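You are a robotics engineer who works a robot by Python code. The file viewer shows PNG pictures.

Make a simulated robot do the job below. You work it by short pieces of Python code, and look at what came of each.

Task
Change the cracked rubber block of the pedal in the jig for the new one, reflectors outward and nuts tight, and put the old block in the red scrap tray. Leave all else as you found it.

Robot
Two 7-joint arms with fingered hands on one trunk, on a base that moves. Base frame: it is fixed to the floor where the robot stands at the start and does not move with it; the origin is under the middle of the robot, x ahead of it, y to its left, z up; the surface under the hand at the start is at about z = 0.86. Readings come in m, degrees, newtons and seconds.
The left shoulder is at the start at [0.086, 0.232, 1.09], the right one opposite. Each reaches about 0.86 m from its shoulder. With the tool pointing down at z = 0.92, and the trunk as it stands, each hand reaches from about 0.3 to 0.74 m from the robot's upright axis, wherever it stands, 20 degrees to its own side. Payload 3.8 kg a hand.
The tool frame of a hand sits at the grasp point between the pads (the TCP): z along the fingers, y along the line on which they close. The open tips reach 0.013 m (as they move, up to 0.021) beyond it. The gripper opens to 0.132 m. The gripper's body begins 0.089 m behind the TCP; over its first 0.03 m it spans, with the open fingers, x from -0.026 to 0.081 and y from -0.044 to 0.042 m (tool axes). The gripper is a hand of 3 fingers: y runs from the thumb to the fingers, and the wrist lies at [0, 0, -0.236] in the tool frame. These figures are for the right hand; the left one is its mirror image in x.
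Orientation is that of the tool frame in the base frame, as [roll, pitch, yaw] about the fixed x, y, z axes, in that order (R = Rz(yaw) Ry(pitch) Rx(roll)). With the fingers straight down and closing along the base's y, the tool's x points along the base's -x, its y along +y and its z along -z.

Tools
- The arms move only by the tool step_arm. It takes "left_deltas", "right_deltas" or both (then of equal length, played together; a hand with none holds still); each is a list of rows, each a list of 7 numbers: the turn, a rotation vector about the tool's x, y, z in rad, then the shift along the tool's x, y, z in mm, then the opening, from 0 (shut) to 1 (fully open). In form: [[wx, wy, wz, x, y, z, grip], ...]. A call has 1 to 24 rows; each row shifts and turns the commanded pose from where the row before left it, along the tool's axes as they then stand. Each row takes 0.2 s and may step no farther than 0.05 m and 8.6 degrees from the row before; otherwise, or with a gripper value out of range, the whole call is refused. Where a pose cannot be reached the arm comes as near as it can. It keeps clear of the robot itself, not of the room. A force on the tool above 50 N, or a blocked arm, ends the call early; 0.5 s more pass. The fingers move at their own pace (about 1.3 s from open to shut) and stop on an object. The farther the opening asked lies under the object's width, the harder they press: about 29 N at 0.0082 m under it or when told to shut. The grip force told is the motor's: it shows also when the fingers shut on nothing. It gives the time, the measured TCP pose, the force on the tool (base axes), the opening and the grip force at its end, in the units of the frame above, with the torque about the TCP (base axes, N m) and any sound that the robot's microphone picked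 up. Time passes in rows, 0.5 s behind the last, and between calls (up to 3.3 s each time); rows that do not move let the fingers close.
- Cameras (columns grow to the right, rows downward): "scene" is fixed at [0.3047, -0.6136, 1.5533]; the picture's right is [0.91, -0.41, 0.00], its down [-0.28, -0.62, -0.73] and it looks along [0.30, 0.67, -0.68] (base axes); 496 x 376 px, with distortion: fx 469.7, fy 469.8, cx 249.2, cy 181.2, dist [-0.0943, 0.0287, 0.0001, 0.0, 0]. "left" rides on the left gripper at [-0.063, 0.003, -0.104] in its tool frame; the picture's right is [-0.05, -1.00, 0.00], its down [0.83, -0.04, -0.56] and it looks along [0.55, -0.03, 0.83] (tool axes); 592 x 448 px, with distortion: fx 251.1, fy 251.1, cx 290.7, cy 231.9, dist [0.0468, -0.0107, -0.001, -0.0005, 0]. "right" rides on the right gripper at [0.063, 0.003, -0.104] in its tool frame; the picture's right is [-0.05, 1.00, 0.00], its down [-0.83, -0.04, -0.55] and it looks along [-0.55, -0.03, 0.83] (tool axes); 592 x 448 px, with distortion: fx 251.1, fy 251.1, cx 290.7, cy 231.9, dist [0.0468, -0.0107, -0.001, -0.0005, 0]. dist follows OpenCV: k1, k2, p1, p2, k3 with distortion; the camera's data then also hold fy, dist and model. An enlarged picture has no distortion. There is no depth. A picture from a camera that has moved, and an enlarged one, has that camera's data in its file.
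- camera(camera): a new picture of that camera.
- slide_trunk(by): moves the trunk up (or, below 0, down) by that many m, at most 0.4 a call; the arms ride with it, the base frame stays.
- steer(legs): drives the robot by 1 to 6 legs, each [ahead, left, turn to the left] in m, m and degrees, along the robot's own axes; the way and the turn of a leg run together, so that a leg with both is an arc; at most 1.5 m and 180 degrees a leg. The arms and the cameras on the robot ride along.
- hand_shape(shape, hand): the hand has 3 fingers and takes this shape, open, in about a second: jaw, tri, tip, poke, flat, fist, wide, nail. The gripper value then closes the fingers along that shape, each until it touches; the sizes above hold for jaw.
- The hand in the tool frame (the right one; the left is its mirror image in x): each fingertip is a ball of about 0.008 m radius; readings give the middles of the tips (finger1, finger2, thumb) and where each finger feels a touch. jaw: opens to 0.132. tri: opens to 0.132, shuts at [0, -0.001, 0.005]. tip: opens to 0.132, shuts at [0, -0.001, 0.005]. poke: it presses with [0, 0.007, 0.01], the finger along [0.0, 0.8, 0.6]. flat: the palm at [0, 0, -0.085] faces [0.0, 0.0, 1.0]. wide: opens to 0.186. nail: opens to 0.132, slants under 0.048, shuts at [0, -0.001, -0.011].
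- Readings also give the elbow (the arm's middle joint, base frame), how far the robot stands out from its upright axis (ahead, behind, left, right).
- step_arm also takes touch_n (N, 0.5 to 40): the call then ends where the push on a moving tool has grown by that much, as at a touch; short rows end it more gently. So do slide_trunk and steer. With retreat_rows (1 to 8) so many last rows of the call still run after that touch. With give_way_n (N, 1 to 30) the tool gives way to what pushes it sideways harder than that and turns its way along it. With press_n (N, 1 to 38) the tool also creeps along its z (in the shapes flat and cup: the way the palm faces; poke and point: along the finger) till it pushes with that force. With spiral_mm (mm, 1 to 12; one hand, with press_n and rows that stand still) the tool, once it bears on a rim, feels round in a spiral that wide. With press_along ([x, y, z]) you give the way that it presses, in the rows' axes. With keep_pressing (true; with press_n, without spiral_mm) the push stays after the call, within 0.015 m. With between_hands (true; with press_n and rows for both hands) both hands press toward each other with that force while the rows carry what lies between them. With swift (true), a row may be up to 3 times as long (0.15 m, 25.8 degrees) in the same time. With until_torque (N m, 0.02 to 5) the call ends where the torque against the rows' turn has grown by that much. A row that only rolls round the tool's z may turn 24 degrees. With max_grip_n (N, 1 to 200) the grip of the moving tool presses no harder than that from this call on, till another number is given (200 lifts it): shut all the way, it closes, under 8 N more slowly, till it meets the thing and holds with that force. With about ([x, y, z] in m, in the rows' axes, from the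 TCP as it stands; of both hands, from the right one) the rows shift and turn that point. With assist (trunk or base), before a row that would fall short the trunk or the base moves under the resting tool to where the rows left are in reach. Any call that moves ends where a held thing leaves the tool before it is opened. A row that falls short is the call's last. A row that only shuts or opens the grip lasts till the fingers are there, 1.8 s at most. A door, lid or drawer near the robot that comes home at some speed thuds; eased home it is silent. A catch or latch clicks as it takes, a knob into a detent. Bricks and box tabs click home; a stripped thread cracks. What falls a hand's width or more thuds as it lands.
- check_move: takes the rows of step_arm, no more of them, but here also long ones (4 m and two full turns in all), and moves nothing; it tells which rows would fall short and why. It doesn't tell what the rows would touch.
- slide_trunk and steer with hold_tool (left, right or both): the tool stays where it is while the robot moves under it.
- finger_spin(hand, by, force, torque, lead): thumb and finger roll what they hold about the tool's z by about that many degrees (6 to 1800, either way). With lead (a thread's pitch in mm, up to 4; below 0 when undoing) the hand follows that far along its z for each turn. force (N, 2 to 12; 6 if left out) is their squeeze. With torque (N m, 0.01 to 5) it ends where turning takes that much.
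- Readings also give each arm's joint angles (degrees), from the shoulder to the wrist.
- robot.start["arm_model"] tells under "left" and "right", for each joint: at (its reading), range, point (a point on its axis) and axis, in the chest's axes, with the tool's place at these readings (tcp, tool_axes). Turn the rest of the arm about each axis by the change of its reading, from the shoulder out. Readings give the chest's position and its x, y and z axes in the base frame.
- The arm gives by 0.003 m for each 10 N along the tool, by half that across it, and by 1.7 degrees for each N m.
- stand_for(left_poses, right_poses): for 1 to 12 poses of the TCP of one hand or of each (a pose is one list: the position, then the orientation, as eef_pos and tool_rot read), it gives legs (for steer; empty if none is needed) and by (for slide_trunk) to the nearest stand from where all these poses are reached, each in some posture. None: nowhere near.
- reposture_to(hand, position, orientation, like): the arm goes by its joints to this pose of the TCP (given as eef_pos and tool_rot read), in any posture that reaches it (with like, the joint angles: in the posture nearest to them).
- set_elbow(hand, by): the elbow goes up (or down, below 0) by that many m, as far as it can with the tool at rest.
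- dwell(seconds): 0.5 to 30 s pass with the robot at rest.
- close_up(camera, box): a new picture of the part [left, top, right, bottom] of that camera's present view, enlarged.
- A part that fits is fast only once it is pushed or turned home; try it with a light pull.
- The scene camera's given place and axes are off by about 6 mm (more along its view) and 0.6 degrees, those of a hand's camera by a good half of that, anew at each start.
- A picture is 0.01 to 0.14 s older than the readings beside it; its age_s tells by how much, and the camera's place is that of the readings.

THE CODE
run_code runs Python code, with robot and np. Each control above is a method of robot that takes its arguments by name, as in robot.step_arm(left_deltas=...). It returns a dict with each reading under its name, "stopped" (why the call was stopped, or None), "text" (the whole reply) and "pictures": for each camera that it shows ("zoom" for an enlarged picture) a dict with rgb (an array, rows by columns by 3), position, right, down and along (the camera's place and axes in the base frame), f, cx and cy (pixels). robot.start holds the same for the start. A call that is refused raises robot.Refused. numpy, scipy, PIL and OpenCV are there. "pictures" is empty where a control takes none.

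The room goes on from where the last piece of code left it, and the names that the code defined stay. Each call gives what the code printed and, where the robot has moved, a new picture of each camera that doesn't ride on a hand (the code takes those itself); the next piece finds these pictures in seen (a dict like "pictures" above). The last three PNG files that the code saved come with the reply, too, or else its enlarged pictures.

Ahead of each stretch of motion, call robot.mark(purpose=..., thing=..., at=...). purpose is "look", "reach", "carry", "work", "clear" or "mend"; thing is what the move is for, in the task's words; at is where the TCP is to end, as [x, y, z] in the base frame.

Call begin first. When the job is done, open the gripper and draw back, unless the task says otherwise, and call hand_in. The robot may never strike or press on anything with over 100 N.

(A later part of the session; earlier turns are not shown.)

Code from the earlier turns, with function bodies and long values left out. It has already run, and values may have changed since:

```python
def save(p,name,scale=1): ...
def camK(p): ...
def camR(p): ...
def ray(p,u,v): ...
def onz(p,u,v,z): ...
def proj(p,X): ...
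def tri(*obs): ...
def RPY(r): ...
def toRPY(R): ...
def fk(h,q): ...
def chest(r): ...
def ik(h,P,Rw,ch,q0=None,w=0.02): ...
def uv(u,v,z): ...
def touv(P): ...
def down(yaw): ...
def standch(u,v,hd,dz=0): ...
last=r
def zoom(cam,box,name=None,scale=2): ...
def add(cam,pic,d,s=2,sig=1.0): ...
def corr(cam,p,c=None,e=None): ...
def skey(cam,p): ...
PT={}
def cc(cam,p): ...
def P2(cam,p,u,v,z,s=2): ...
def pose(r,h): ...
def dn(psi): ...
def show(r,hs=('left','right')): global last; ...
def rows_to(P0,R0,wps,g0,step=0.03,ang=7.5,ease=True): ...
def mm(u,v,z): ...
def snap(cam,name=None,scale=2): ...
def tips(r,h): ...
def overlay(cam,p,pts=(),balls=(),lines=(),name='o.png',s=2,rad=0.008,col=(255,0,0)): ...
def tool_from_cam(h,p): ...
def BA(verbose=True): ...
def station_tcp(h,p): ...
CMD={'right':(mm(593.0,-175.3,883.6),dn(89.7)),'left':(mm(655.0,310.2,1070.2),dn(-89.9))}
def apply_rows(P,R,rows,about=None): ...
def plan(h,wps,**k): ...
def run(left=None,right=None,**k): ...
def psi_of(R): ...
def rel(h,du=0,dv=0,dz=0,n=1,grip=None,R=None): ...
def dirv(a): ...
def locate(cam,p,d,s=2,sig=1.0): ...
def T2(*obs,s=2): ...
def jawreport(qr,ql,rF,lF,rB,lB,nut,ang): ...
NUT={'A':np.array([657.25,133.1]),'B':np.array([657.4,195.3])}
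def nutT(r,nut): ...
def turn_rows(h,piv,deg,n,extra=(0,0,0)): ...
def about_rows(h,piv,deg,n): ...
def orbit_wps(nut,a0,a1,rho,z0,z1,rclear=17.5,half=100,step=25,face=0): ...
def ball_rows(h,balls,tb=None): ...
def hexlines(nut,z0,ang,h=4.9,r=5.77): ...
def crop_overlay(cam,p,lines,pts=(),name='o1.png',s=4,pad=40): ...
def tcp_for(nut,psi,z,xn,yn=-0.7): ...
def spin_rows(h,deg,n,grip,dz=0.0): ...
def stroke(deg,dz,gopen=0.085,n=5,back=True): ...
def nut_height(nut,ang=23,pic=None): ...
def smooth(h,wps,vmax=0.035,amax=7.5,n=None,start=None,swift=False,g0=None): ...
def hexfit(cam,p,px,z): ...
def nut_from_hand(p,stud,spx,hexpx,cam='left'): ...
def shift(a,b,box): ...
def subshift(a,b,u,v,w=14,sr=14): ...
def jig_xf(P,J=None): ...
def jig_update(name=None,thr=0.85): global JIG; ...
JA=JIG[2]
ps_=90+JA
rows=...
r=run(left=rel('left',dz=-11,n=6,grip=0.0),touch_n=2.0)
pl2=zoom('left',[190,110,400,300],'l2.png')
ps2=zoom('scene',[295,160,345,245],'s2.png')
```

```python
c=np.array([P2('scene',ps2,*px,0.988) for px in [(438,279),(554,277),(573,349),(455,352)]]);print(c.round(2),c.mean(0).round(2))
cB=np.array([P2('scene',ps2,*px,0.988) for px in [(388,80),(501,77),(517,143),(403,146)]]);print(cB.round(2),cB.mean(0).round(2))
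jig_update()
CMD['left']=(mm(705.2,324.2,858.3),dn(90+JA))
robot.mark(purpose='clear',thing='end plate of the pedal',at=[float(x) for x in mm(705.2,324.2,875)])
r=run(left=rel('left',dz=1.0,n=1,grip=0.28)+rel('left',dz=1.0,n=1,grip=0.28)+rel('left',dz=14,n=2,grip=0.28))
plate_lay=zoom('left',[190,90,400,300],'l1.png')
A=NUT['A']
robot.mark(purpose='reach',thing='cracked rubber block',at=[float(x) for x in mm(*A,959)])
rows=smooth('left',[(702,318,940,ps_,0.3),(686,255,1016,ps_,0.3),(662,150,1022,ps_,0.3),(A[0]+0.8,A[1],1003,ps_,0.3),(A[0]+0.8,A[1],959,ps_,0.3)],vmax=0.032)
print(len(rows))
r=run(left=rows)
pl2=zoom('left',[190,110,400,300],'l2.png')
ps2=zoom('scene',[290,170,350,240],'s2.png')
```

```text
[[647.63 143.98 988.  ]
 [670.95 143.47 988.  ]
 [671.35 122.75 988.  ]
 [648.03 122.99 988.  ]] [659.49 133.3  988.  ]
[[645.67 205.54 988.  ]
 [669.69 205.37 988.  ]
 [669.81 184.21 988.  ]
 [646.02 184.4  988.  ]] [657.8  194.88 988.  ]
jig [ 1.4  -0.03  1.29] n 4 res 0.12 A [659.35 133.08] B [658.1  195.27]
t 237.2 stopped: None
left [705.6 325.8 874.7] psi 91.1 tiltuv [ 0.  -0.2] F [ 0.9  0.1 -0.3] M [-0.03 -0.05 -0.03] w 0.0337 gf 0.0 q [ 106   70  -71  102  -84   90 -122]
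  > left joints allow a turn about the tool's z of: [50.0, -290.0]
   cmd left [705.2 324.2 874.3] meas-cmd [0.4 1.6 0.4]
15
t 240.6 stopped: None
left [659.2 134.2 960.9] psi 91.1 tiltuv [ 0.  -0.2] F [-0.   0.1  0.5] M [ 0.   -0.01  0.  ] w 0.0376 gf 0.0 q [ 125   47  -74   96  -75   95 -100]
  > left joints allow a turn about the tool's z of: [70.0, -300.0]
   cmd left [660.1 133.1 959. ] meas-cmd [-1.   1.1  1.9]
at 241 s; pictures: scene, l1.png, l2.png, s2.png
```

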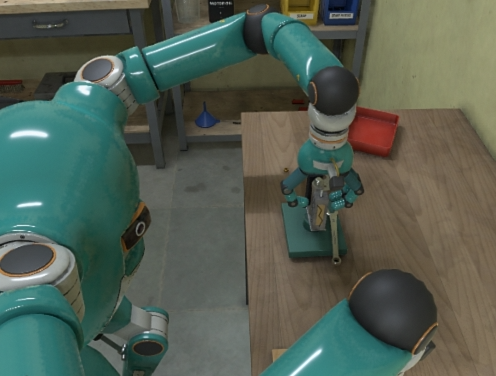

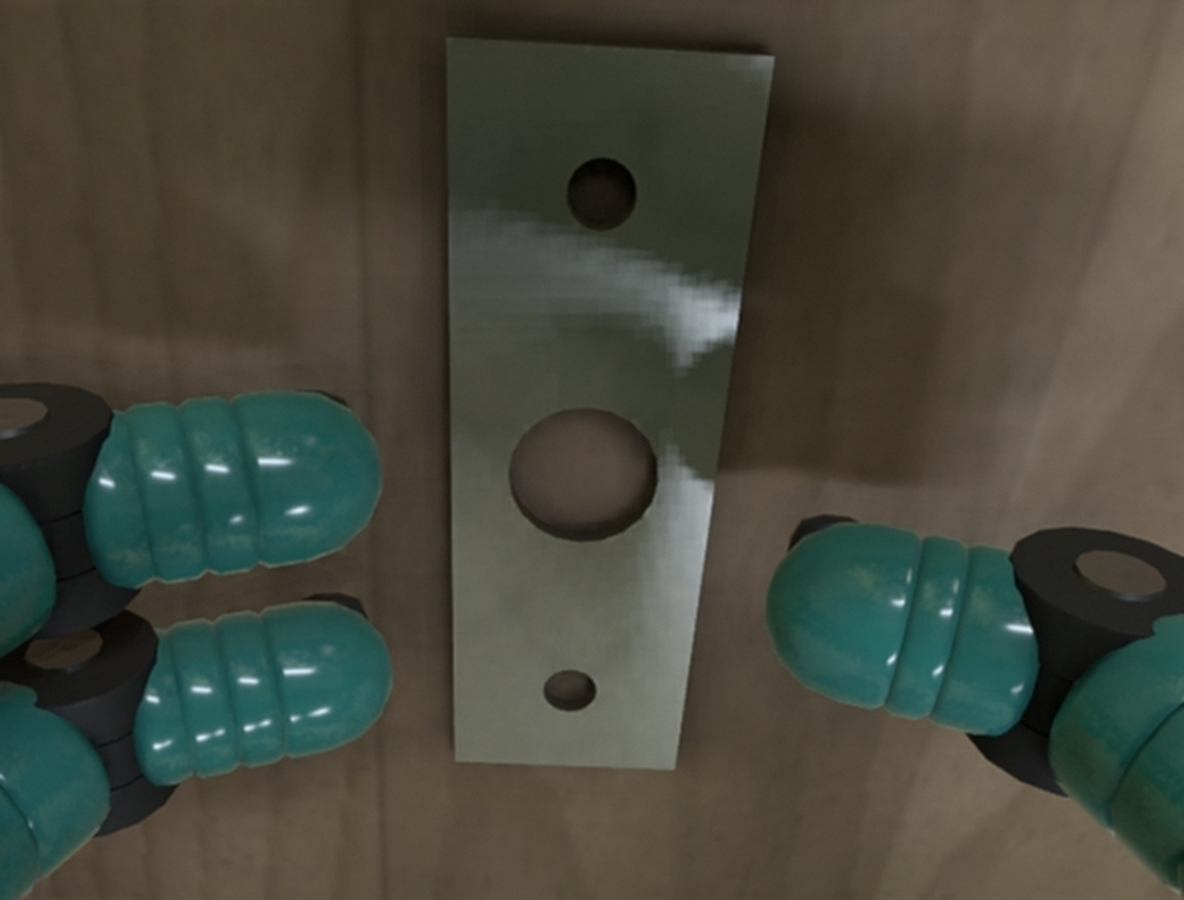

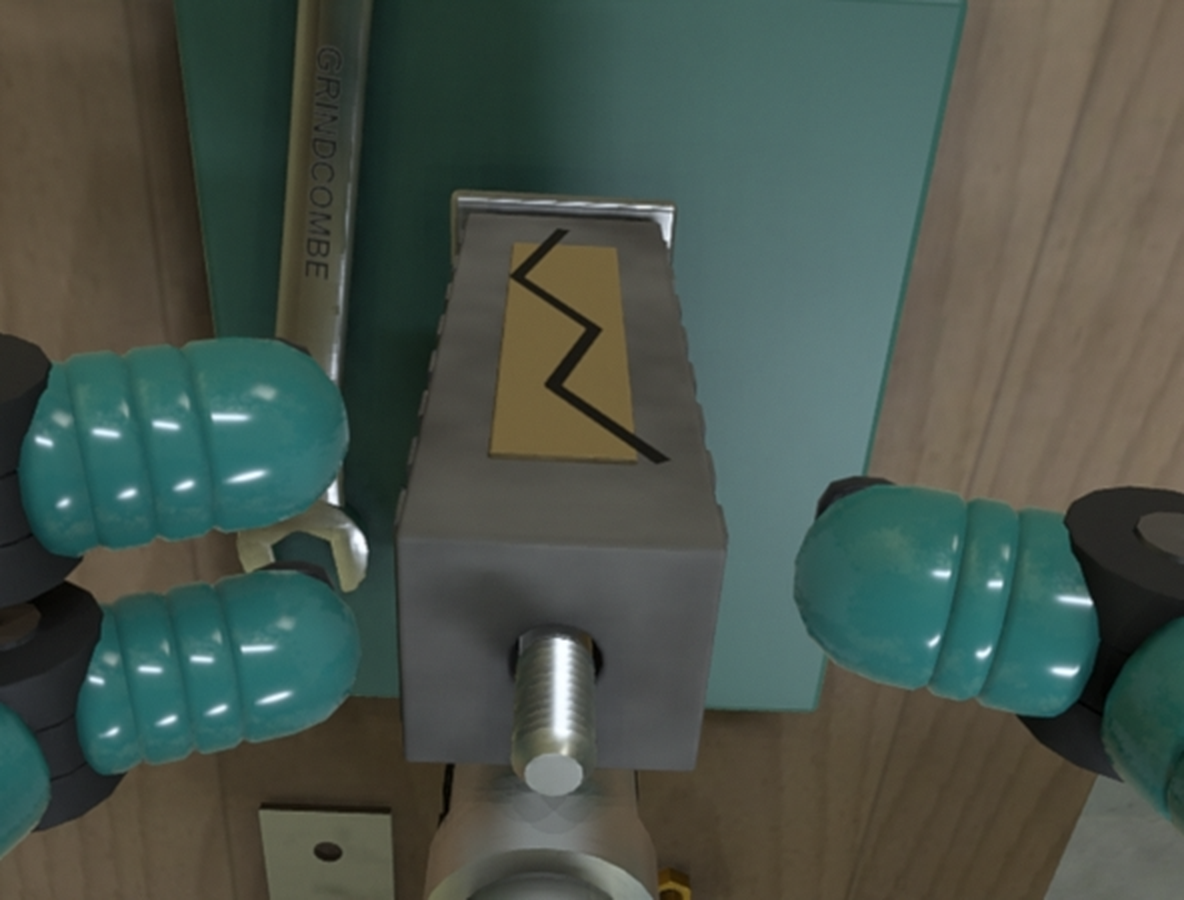

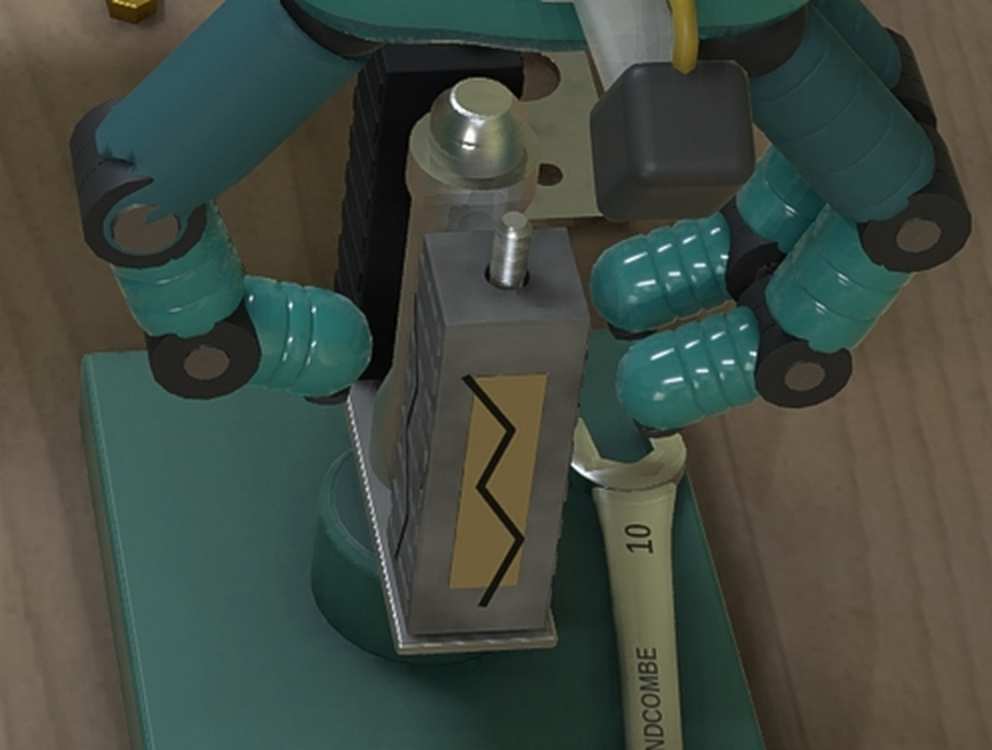

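```python
q=locate('left',pl2,{'sA':(553,774)})
P,R=station_tcp('left',pl2);print('true tcp',(touv(P)*1000).round(2),psi_of(R))
c=np.array([P2('left',pl2,*px,0.988) for px in [(399,538),(725,550),(696,769),(407,761)]]);print(c.round(2),c.mean(0).round(2))
cp=np.array([P2('left',plate_lay,*px,0.8612) for px in [(447,38),(774,56),(676,769),(455,761)]]);print('plate',cp.round(2),cp.mean(0).round(2))
hp=np.array([P2('left',plate_lay,*px,0.8612) for px in [(601,194),(583,475),(570,690)]]);print(hp.round(2), np.degrees(np.arctan2(*(hp[2]-hp[0])[[1,0]])))
pt=zoom('scene',[330,95,410,165],'s1.png')
```

```text
locate left 0.49 [-1.67  0.53 -0.06]
true tcp [657.5  134.19 960.19] 91.18789039302908
[[671.11 122.52 988.  ]
 [647.83 121.94 988.  ]
 [647.18 143.19 988.  ]
 [670.67 143.9  988.  ]] [659.2  132.89 988.  ]
plate [[720.3  280.9  861.2 ]
 [689.67 280.24 861.2 ]
 [687.75 370.25 861.2 ]
 [718.66 370.88 861.2 ]] [704.1  325.57 861.2 ]
[[704.82 293.79 861.2 ]
 [704.24 325.28 861.2 ]
 [703.55 357.2  861.2 ]] 91.14434575911197
at 241 s; pictures: s1.png
```

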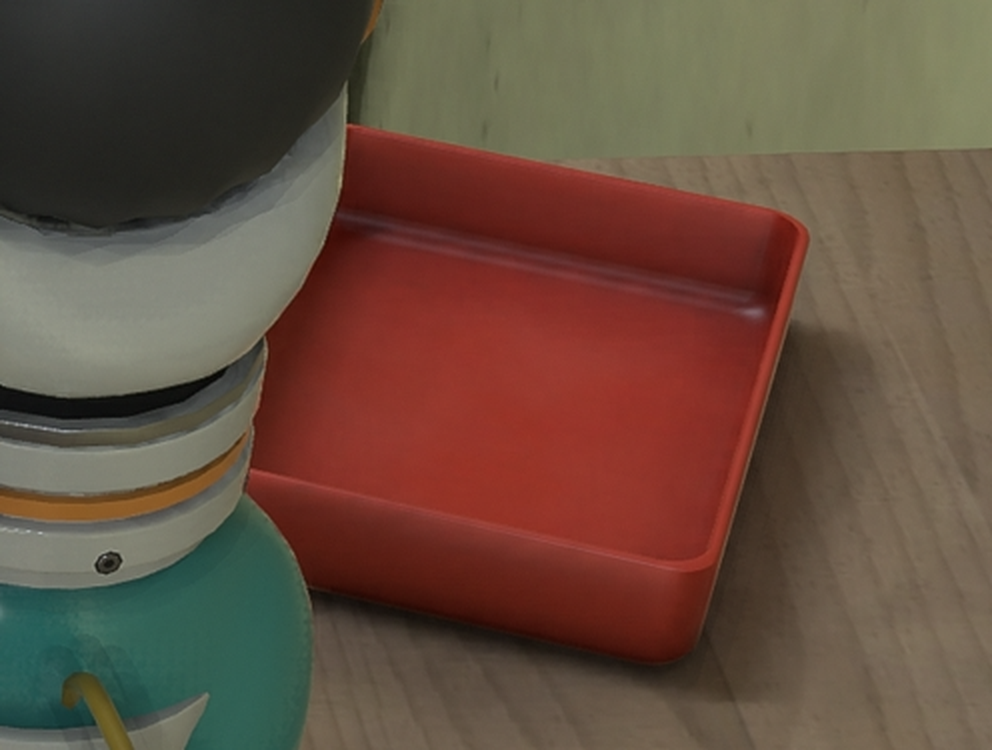

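```python
print(P2('scene',pt,690,660,0.8587))
for z in (0.885,0.89,0.895,0.9):
    print(z,[P2('scene',pt,*px,z)[:2].round(0).tolist() for px in [(716,574),(812,218),(250,468),(348,124)]])
r=run(left=rel('left',du=1.8,dv=-0.9,n=1,grip=0.26)+rel('left',n=1,grip=0.24)+[[0]*6+[0.0]],max_grip_n=10)
print([l for l in r['text'].split('\n') if l.startswith('left_finger')])
pl2=zoom('left',[190,110,400,300],'l2.png')
ps2=zoom('scene',[290,170,350,240],'s2.png')
```

```text
[872.6505 391.2387 858.7   ]
0.885 [[873.0, 389.0], [932.0, 524.0], [778.0, 432.0], [830.0, 570.0]]
0.89 [[870.0, 382.0], [929.0, 517.0], [776.0, 425.0], [827.0, 563.0]]
0.895 [[867.0, 376.0], [926.0, 509.0], [774.0, 419.0], [825.0, 555.0]]
0.9 [[865.0, 370.0], [923.0, 502.0], [773.0, 412.0], [823.0, 547.0]]
t 242.2 stopped: None
left [660.8 133.2 960.7] psi 91.1 tiltuv [ 0.  -0.2] F [ 0.8 -0.9 -0.5] M [0.06 0.   0.  ] w 0.0209 gf 10.6 q [ 125   46  -74   96  -76   94 -100]
  > left_mean force: [0.14, -0.24, 0.34]
  > left_touch: [[-0.0112, 0.0102, -0.0105], [0.0107, 0.011, -0.0124], [-0.001, -0.0139, -0.0132]]
  > right_mean force: [0.02, -0.18, -0.02]
  > left joints allow a turn about the tool's z of: [70.0, -300.0]
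   cmd left [661.9 132.2 959. ] meas-cmd [-1.2  1.   1.7]
['left_finger_force: 10.6', 'left_fingertips: [[-0.0115, 0.0162, -0.0105], [0.0122, 0.0175, -0.0119], [-0.0008, -0.0204, -0.0134]]']
at 242 s; pictures: scene, l2.png, s2.png
```

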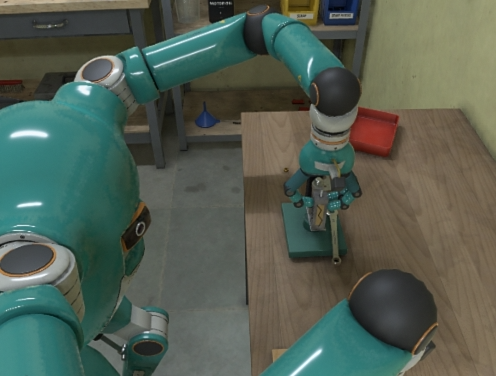

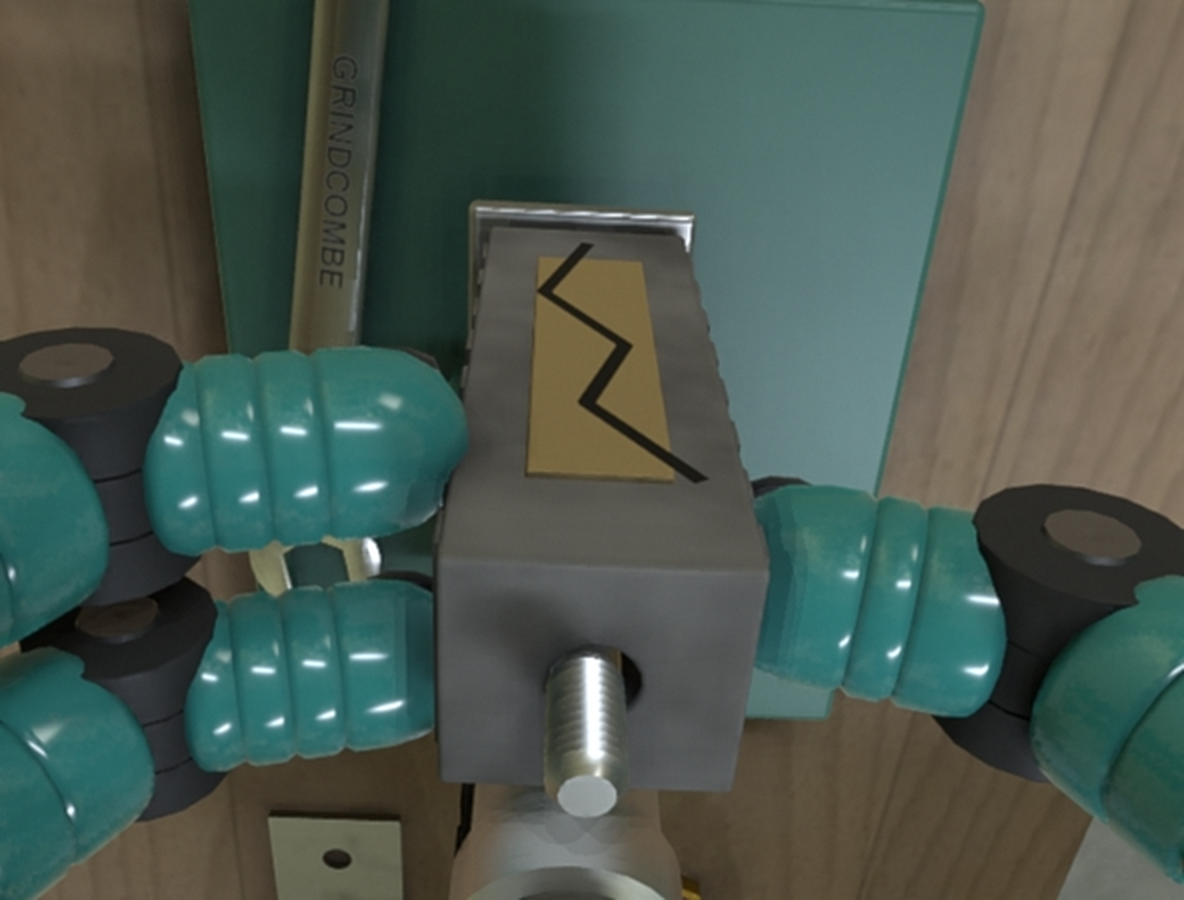

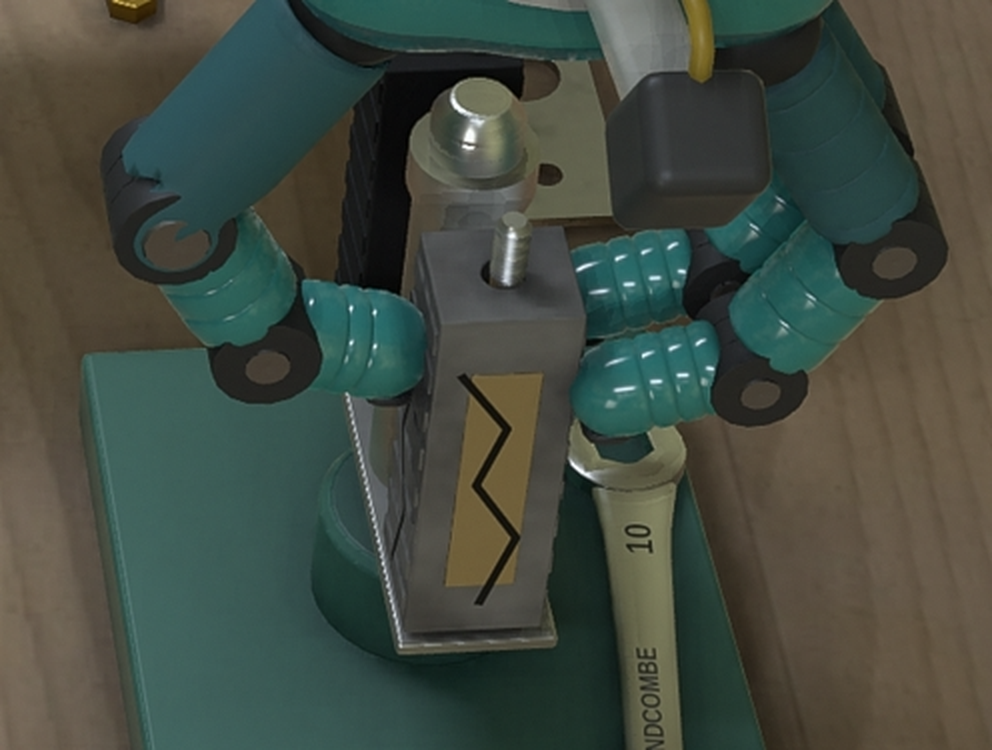

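```python
robot.mark(purpose='carry',thing='cracked rubber block',at=[float(x) for x in mm(845,468,910)])
rows=rel('left',du=0.4,dz=3,n=1,grip=0.0)+rel('left',dz=100,n=10,grip=0.0)
r=run(left=rows,touch_n=5)
print([l for l in r['text'].split('\n') if l.startswith('left_finger')])
pl2=zoom('left',[190,110,400,300],'l2.png')
ps2=zoom('scene',[285,130,365,220],'s2.png')
for psx in (90,66,120,156):
    rows=smooth('left',[(700,230,1070,90+(psx-90)*0.2,0.0),(825,440,1000,90+(psx-90)*0.9,0.0),(845,468,925,psx,0.0)],vmax=0.04)
    print(psx,len(rows),robot.check_move(left_deltas=rows)['text'])
```

```text
t 246.9 stopped: None
left [ 662.8  131.9 1064.4] psi 91.1 tiltuv [ 0.  -0.2] F [-0.1  0.8  0.2] M [ 0.02 -0.04 -0.01] w 0.0195 gf 10.3 q [ 135   45  -72   86  -68  103 -105]
  > left_touch: [[-0.0104, 0.0113, -0.0111], [0.01, 0.0108, -0.0112], [0.0006, -0.0132, -0.0123]]
  > left joints allow a turn about the tool's z of: [70.0, -300.0]
   cmd left [ 662.3  132.2 1062. ] meas-cmd [ 0.5 -0.3  2.4]
['left_finger_force: 10.3', 'left_fingertips: [[-0.0115, 0.0162, -0.0105], [0.0112, 0.017, -0.0108], [-0.0008, -0.0204, -0.0134]]']
90 15 every row is in reach
left fingertips at the last pose, as now bent (base frame): [[0.971, 0.088, 0.937], [0.981, 0.11, 0.937], [0.942, 0.114, 0.939]]
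66 15 left hand would fall short: row 10, 11, 12, 13, 14 (row 10: joint 7 at its end (1 is at the shoulder); short by 0.008 m and 1.0 degrees; another posture of the arm reaches the last pose; with assist the robot looks for a place from which the rows are in reach)
left fingertips at the last pose, as now bent (base frame): [[0.963, 0.085, 0.937], [0.981, 0.102, 0.937], [0.947, 0.12, 0.939]]
120 15 every row is in reach
left fingertips at the last pose, as now bent (base frame): [[0.979, 0.096, 0.937], [0.976, 0.12, 0.937], [0.941, 0.103, 0.939]]
156 15 every row is in reach
left fingertips at the last pose, as now bent (base frame): [[0.981, 0.109, 0.937], [0.965, 0.126, 0.937], [0.946, 0.092, 0.939]]
at 247 s; pictures: scene, l2.png, s2.png
```

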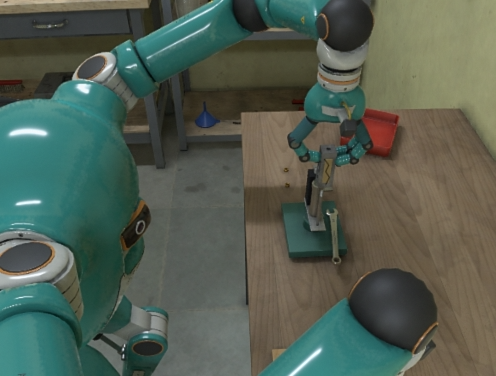

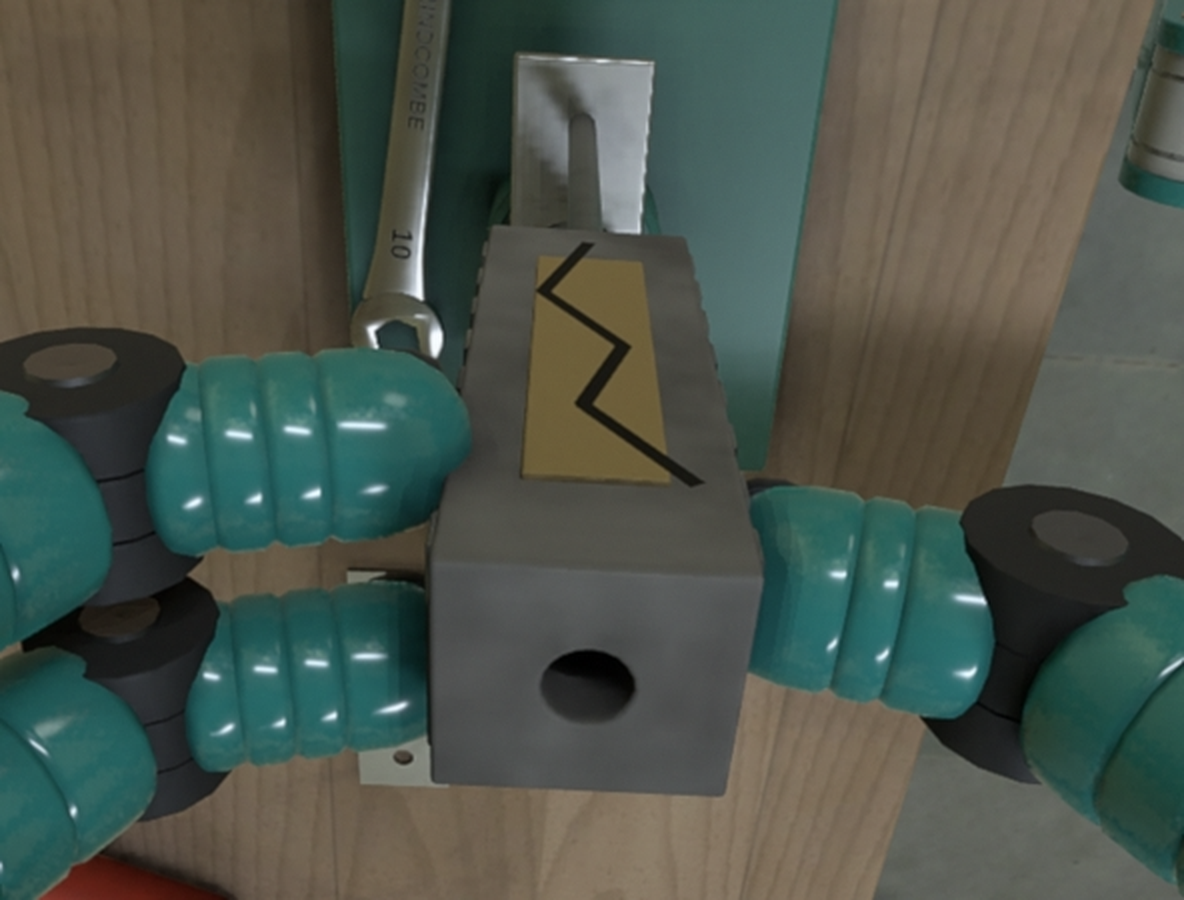

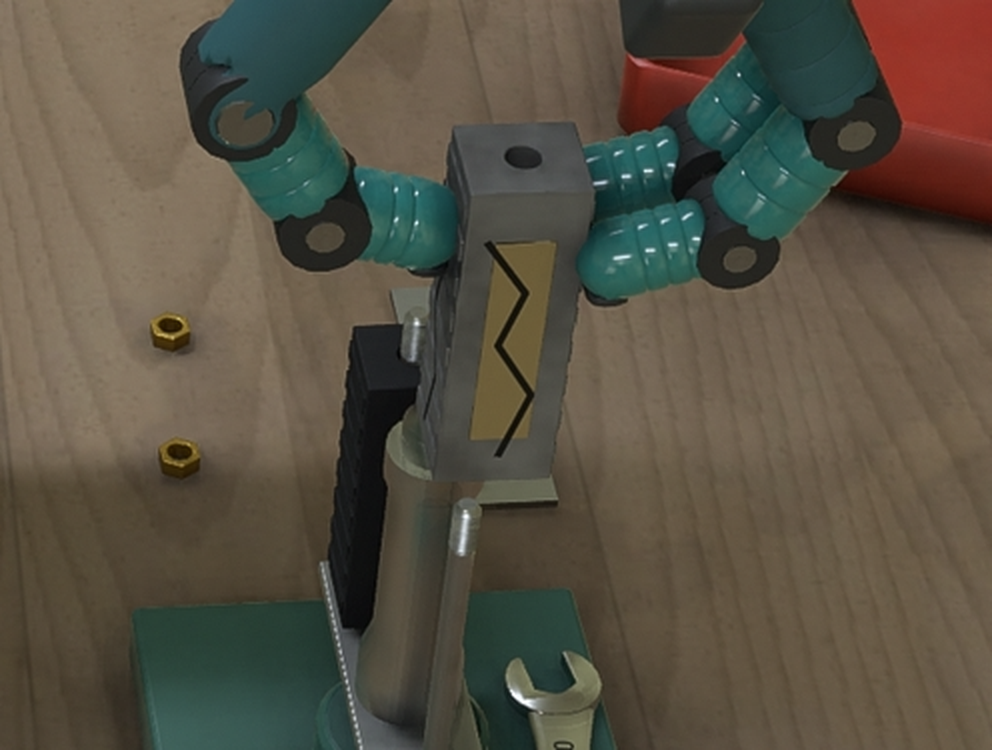

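```python
rows=smooth('left',[(700,225,1068,93,0.0),(815,425,1005,102,0.0),(843,464,960,104,0.0),(845,468,920,104,0.0)],vmax=0.04)
print(len(rows))
r=run(left=rows)
pt=zoom('scene',[330,85,420,175],'s1.png')
r=run(left=rel('left',dz=-16,n=6,grip=0.0),touch_n=2.5)
pl2=snap('left','l2.png')
ps2=zoom('scene',[330,85,420,175],'s2.png')
```

```text
15
t 250.2 stopped: None
left [846.2 467.6 919.8] psi 103.6 tiltuv [ 0.2 -0.1] F [-0.1  0.3 -0.1] M [-0.    0.03  0.03] w 0.0195 gf 10.0 q [ 116   61  -80   47  -82   94 -154]
  > left_touch: [[-0.0114, 0.0112, -0.012], [0.0101, 0.0102, -0.0111], [0.0003, -0.0132, -0.0134]]
  > left joints allow a turn about the tool's z of: [10.0, -330.0]
   cmd left [845. 468. 920.] meas-cmd [ 1.2 -0.4 -0.2]
t 251.9 stopped: stopped in row 6 (left hand): the force on the tool changed by as much as was asked; the commanded pose now lies on the row's line, as far along as the tool got
left [843.6 467.8 909.9] psi 103.6 tiltuv [ 0.3 -0. ] F [ 0.5  0.2 -0.7] M [ 0.02 -0.04  0.02] w 0.0195 gf 10.5 q [ 117   62  -85   48  -78   92 -153]
  > left_touch: [[-0.0115, 0.0116, -0.0112], [0.0101, 0.0112, -0.0102], [0.0, -0.0135, -0.0123]]
  > left joints allow a turn about the tool's z of: [20.0, -330.0]
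  > stopped in row 6 (left hand): the force on the tool changed by as much as was asked; the commanded pose now lies on the row's line, as far along as the tool got
at 252 s; pictures: scene, s1.png, l2.png, s2.png
```

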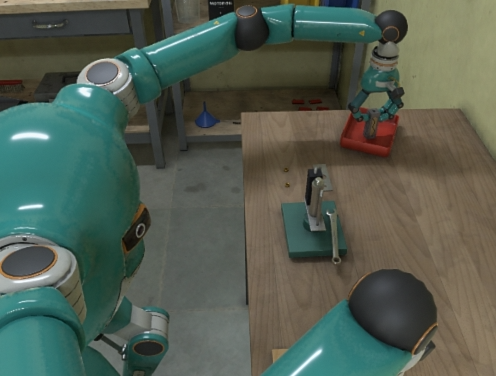

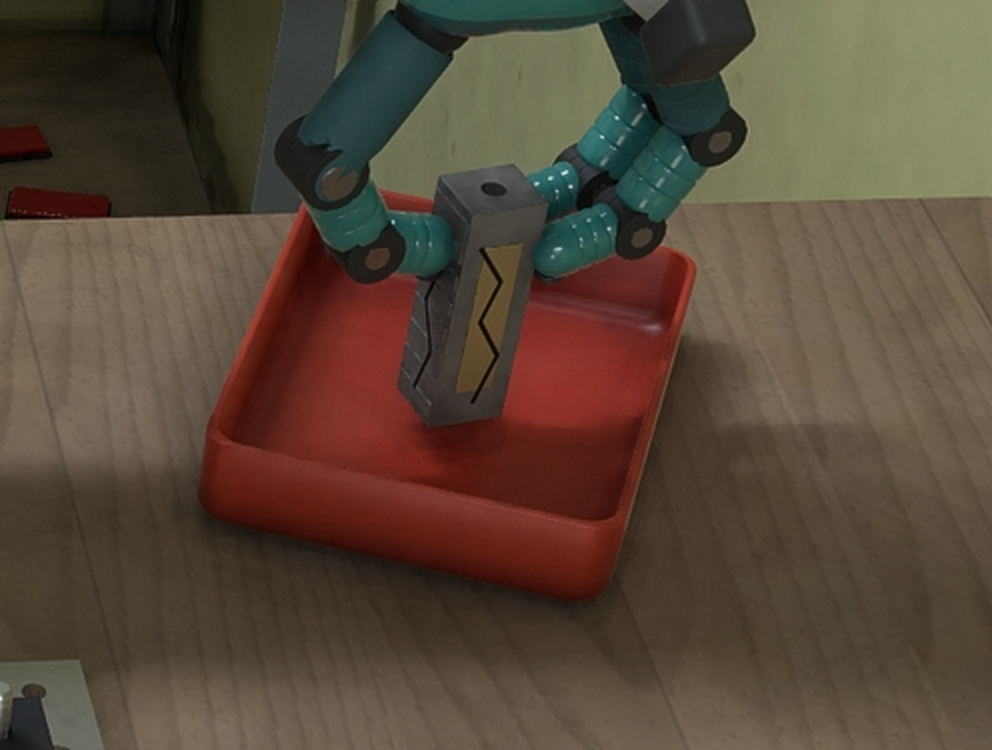

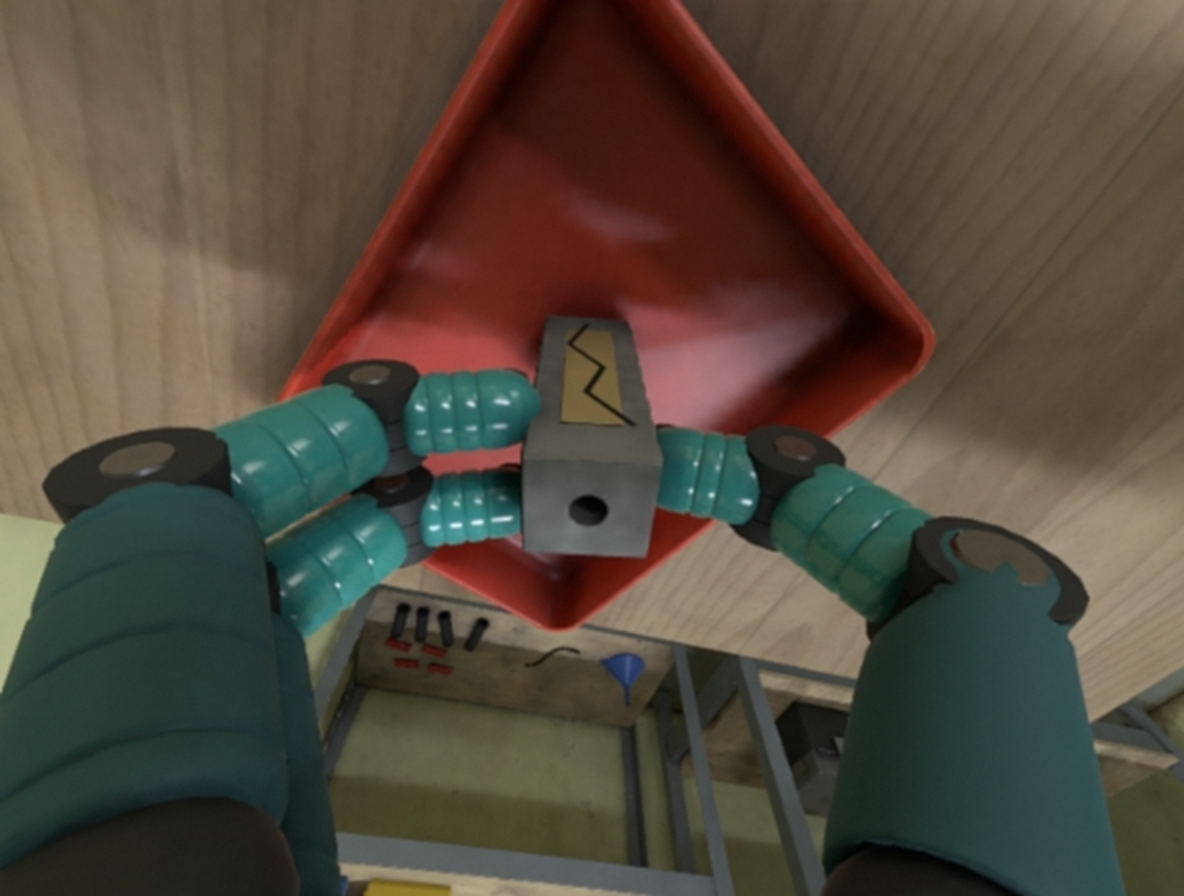

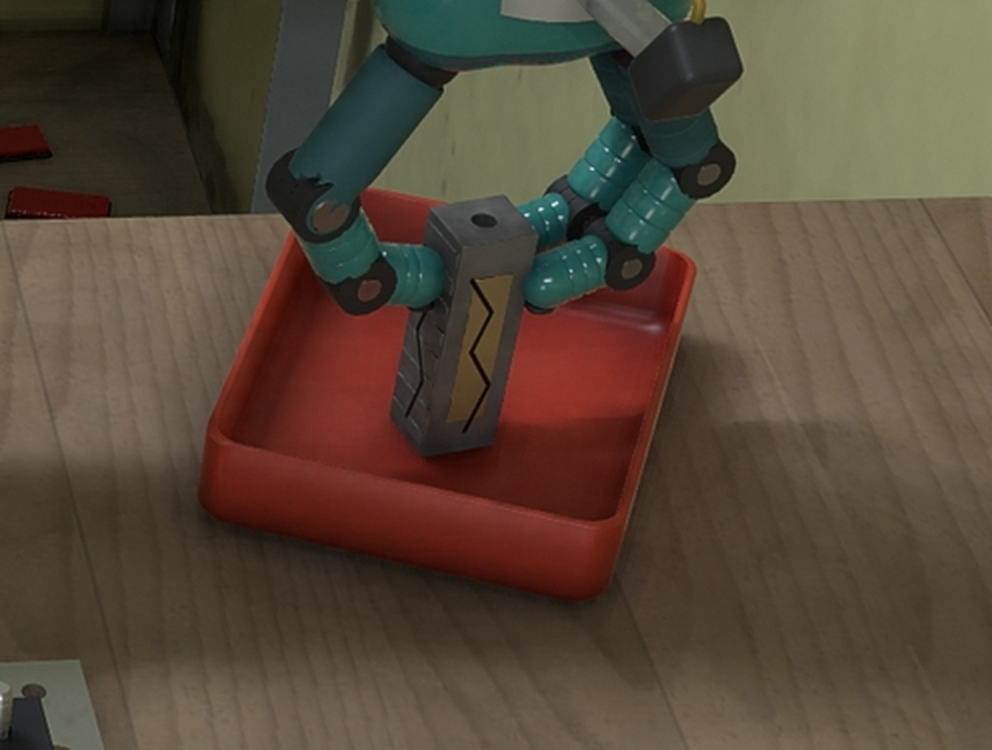

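```python
CMD['left']=(mm(844.3,467.9,910.5),dn(104))
robot.mark(purpose='clear',thing='cracked rubber block',at=[float(x) for x in mm(705,325,925)])
rows=rel('left',n=2,grip=0.36)
rows+=smooth('left',[(844,467.5,945,104,0.36),(825,448,968,102,0.36),(725,345,955,93,0.32),(705.2,325,925,90+JA,0.30)],vmax=0.035,g0=0.36)
print(len(rows))
r=run(left=rows)
ps2=zoom('scene',[330,85,420,175],'s2.png')
pr=zoom('right',[190,110,400,300],'r1.png')
jig_update('s1.png')
show(r,('right',))
```

```text
13
t 255.7 stopped: None
left [704.3 326.9 926.1] psi 91.2 tiltuv [-0.2 -0.1] F [-0.  -0.4  0.6] M [-0.01  0.01 -0.02] w 0.0407 gf 0.2 q [ 122   73  -82  100  -75   89 -124]
  > left joints allow a turn about the tool's z of: [50.0, -300.0]
   cmd left [705.2 325.  925. ] meas-cmd [-0.9  1.9  1.1]
jig [1.38 0.08 1.32] n 3 res 0.16 A [659.35 133.19] B [658.06 195.38]
t 255.7 stopped: None
right [ 637.  -243.9  978.5] psi 26.5 tiltuv [-0.5 -0.1] F [ 0.6 -0.2 -0.3] M [-0.01 -0.    0.  ] w 0.1314 gf 0.0 q [115  97 -70 107 -72  99 -78]
  > left joints allow a turn about the tool's z of: [50.0, -300.0]
at 256 s; pictures: scene, s2.png, r1.png, s1.png
```

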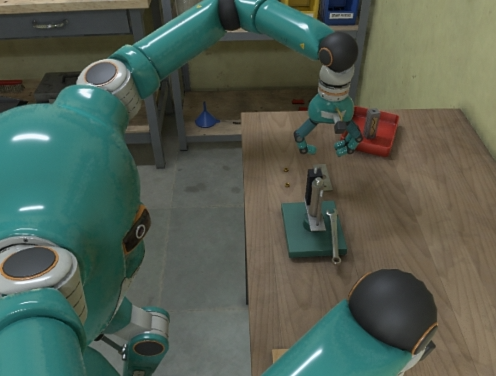

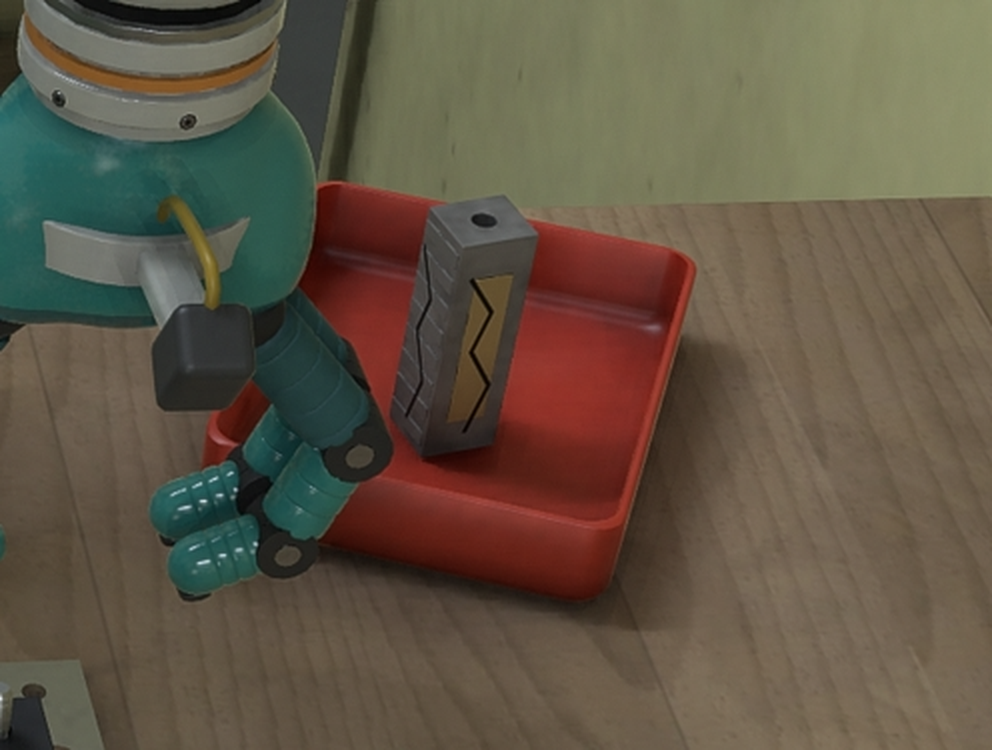

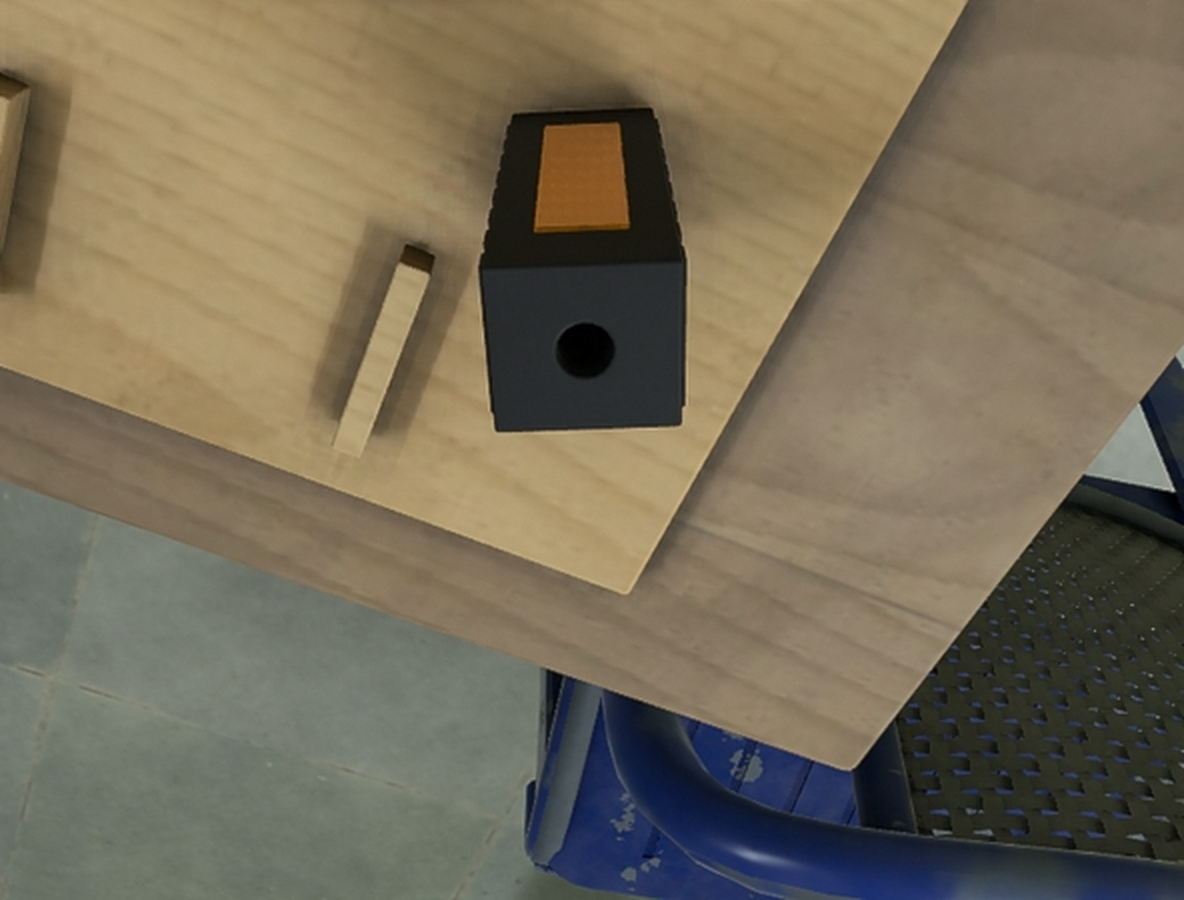

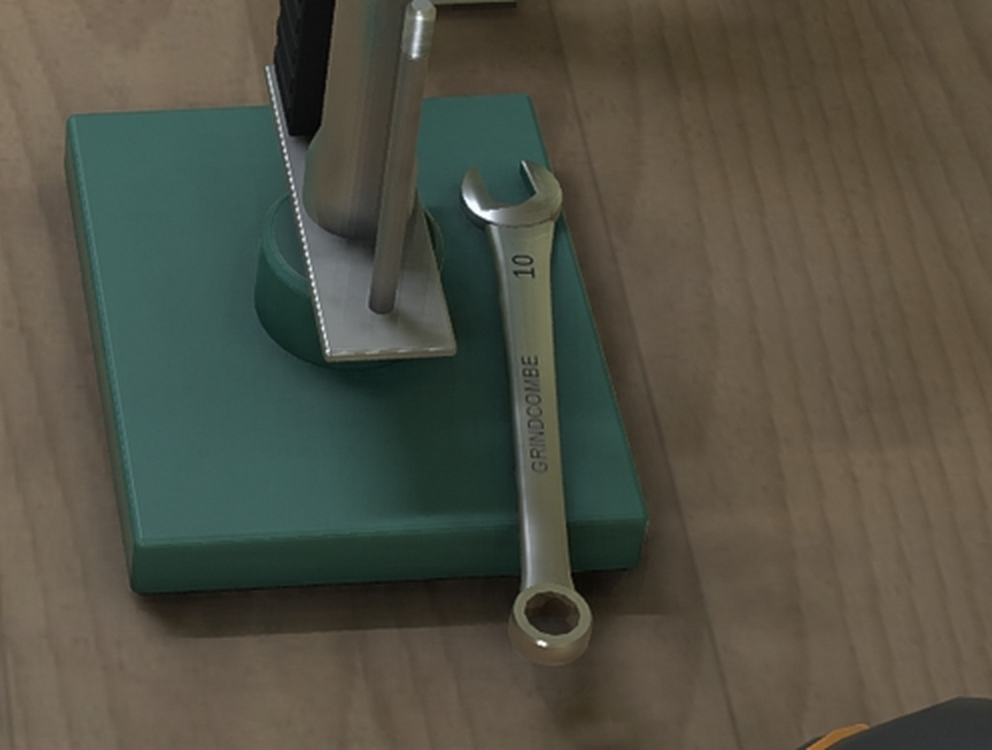

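```python
q=locate('right',pr,{'nH':(585,350)})
P,R=station_tcp('right',pr);print('true tcp',(touv(P)*1000).round(2),psi_of(R), np.degrees(touv(R[:,2])[:2]))
c=np.array([P2('right',pr,*px,0.944) for px in [(482,267),(683,262),(681,425),(496,432)]]);print(c.round(2),c.mean(0).round(2))
e1=c[0]-c[3]+c[1]-c[2];e2=c[1]-c[0]+c[2]-c[3];print(np.degrees(np.arctan2(e1[1],e1[0])),np.degrees(np.arctan2(e2[1],e2[0]))+90, np.linalg.norm(e1)/2,np.linalg.norm(e2)/2)
print(np.array([P2('right',pr,*px,0.8687) for px in [(512,113),(652,108)]]).round(2))
print(touv(PT['nH'])*1000, touv(CMD['right'][0])*1000, psi_of(CMD['right'][1]))
print([l for l in last['text'].split('\n') if l.startswith(('right_fing','trunk','chest'))])
A=NUT['A']
rows=smooth('right',[(637.8,-243.6,930,26.6,0.36),(637.8,-243.6,1010,26.6,0.0),(650,-60,1085,-30,0.0),(A[0],A[1],1070,-90+JA,0.0)],vmax=0.1,amax=8)
print(len(rows),robot.check_move(right_deltas=rows[:24])['text'])
```

```text
locate right 0.24 [-0.45  0.15  0.2 ]
true tcp [ 637.04 -246.22  979.49] 26.457813092399903 [-0.4773 -0.015 ]
[[ 642.64 -228.26  944.  ]
 [ 652.64 -249.73  944.  ]
 [ 633.36 -258.98  944.  ]
 [ 622.98 -237.69  944.  ]] [ 637.91 -243.67  944.  ]
25.634961805587302 25.469785896251878 21.593292411212083 23.688095354700636
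[[ 642.37 -228.2   868.7 ]
 [ 652.56 -249.68  868.7 ]]
[ 637.7875 -243.6419  943.9572] [ 637.9878 -245.9037  983.1967] 26.44999999999999
['right_finger_force: 0.0', 'right_fingertips: [[0.0122, 0.0736, 0.0047], [-0.0122, 0.0737, 0.0053], [0.0005, -0.075, 0.0036]]', 'trunk travel left (down, up): [-0.371, 0.11]', 'chest position: [0.249, 0.0195, 1.0685]', 'chest axes: [[0.8163, -0.3499, -0.4596], [0.3939, 0.9192, 0.0], [0.4224, -0.181, 0.8881]]']
28 every row is in reach
right fingertips at the last pose, as now bent (base frame): [[0.574, -0.149, 1.067], [0.579, -0.126, 1.067], [0.721, -0.172, 1.067]]
at 256 s; pictures: scene
```

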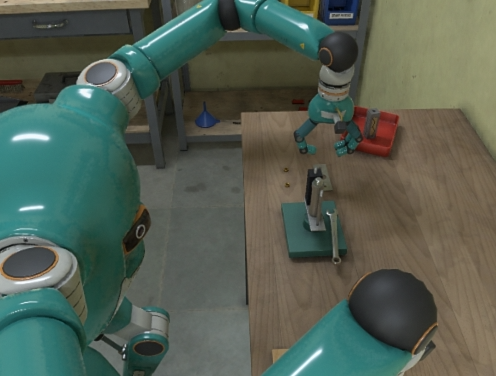

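```python
robot.mark(purpose='reach',thing='new rubber block',at=[float(x) for x in mm(638.4,-244.5,931)])
rows=smooth('right',[(638.6,-244.4,960,25.6,0.55),(638.6,-244.4,931.5,25.6,0.3)],vmax=0.012)
print(len(rows))
r=run(right=rows)
pr=zoom('right',[190,110,400,300],'r1.png')
pr0=snap('right','r0.png')
```

```text
7
t 257.6 stopped: None
right [ 637.3 -241.4  927.8] psi 25.7 tiltuv [-0.4  0. ] F [0.4 0.1 0.5] M [ 0.04 -0.   -0.02] w 0.0487 gf 2.7 q [109  97 -72 110 -75  92 -76]
  > right joints allow a turn about the tool's z of: [250.0, -90.0]
   cmd right [ 638.6 -244.4  931.5] meas-cmd [-1.3  3.  -3.7]
at 258 s; pictures: scene, r1.png, r0.png
```

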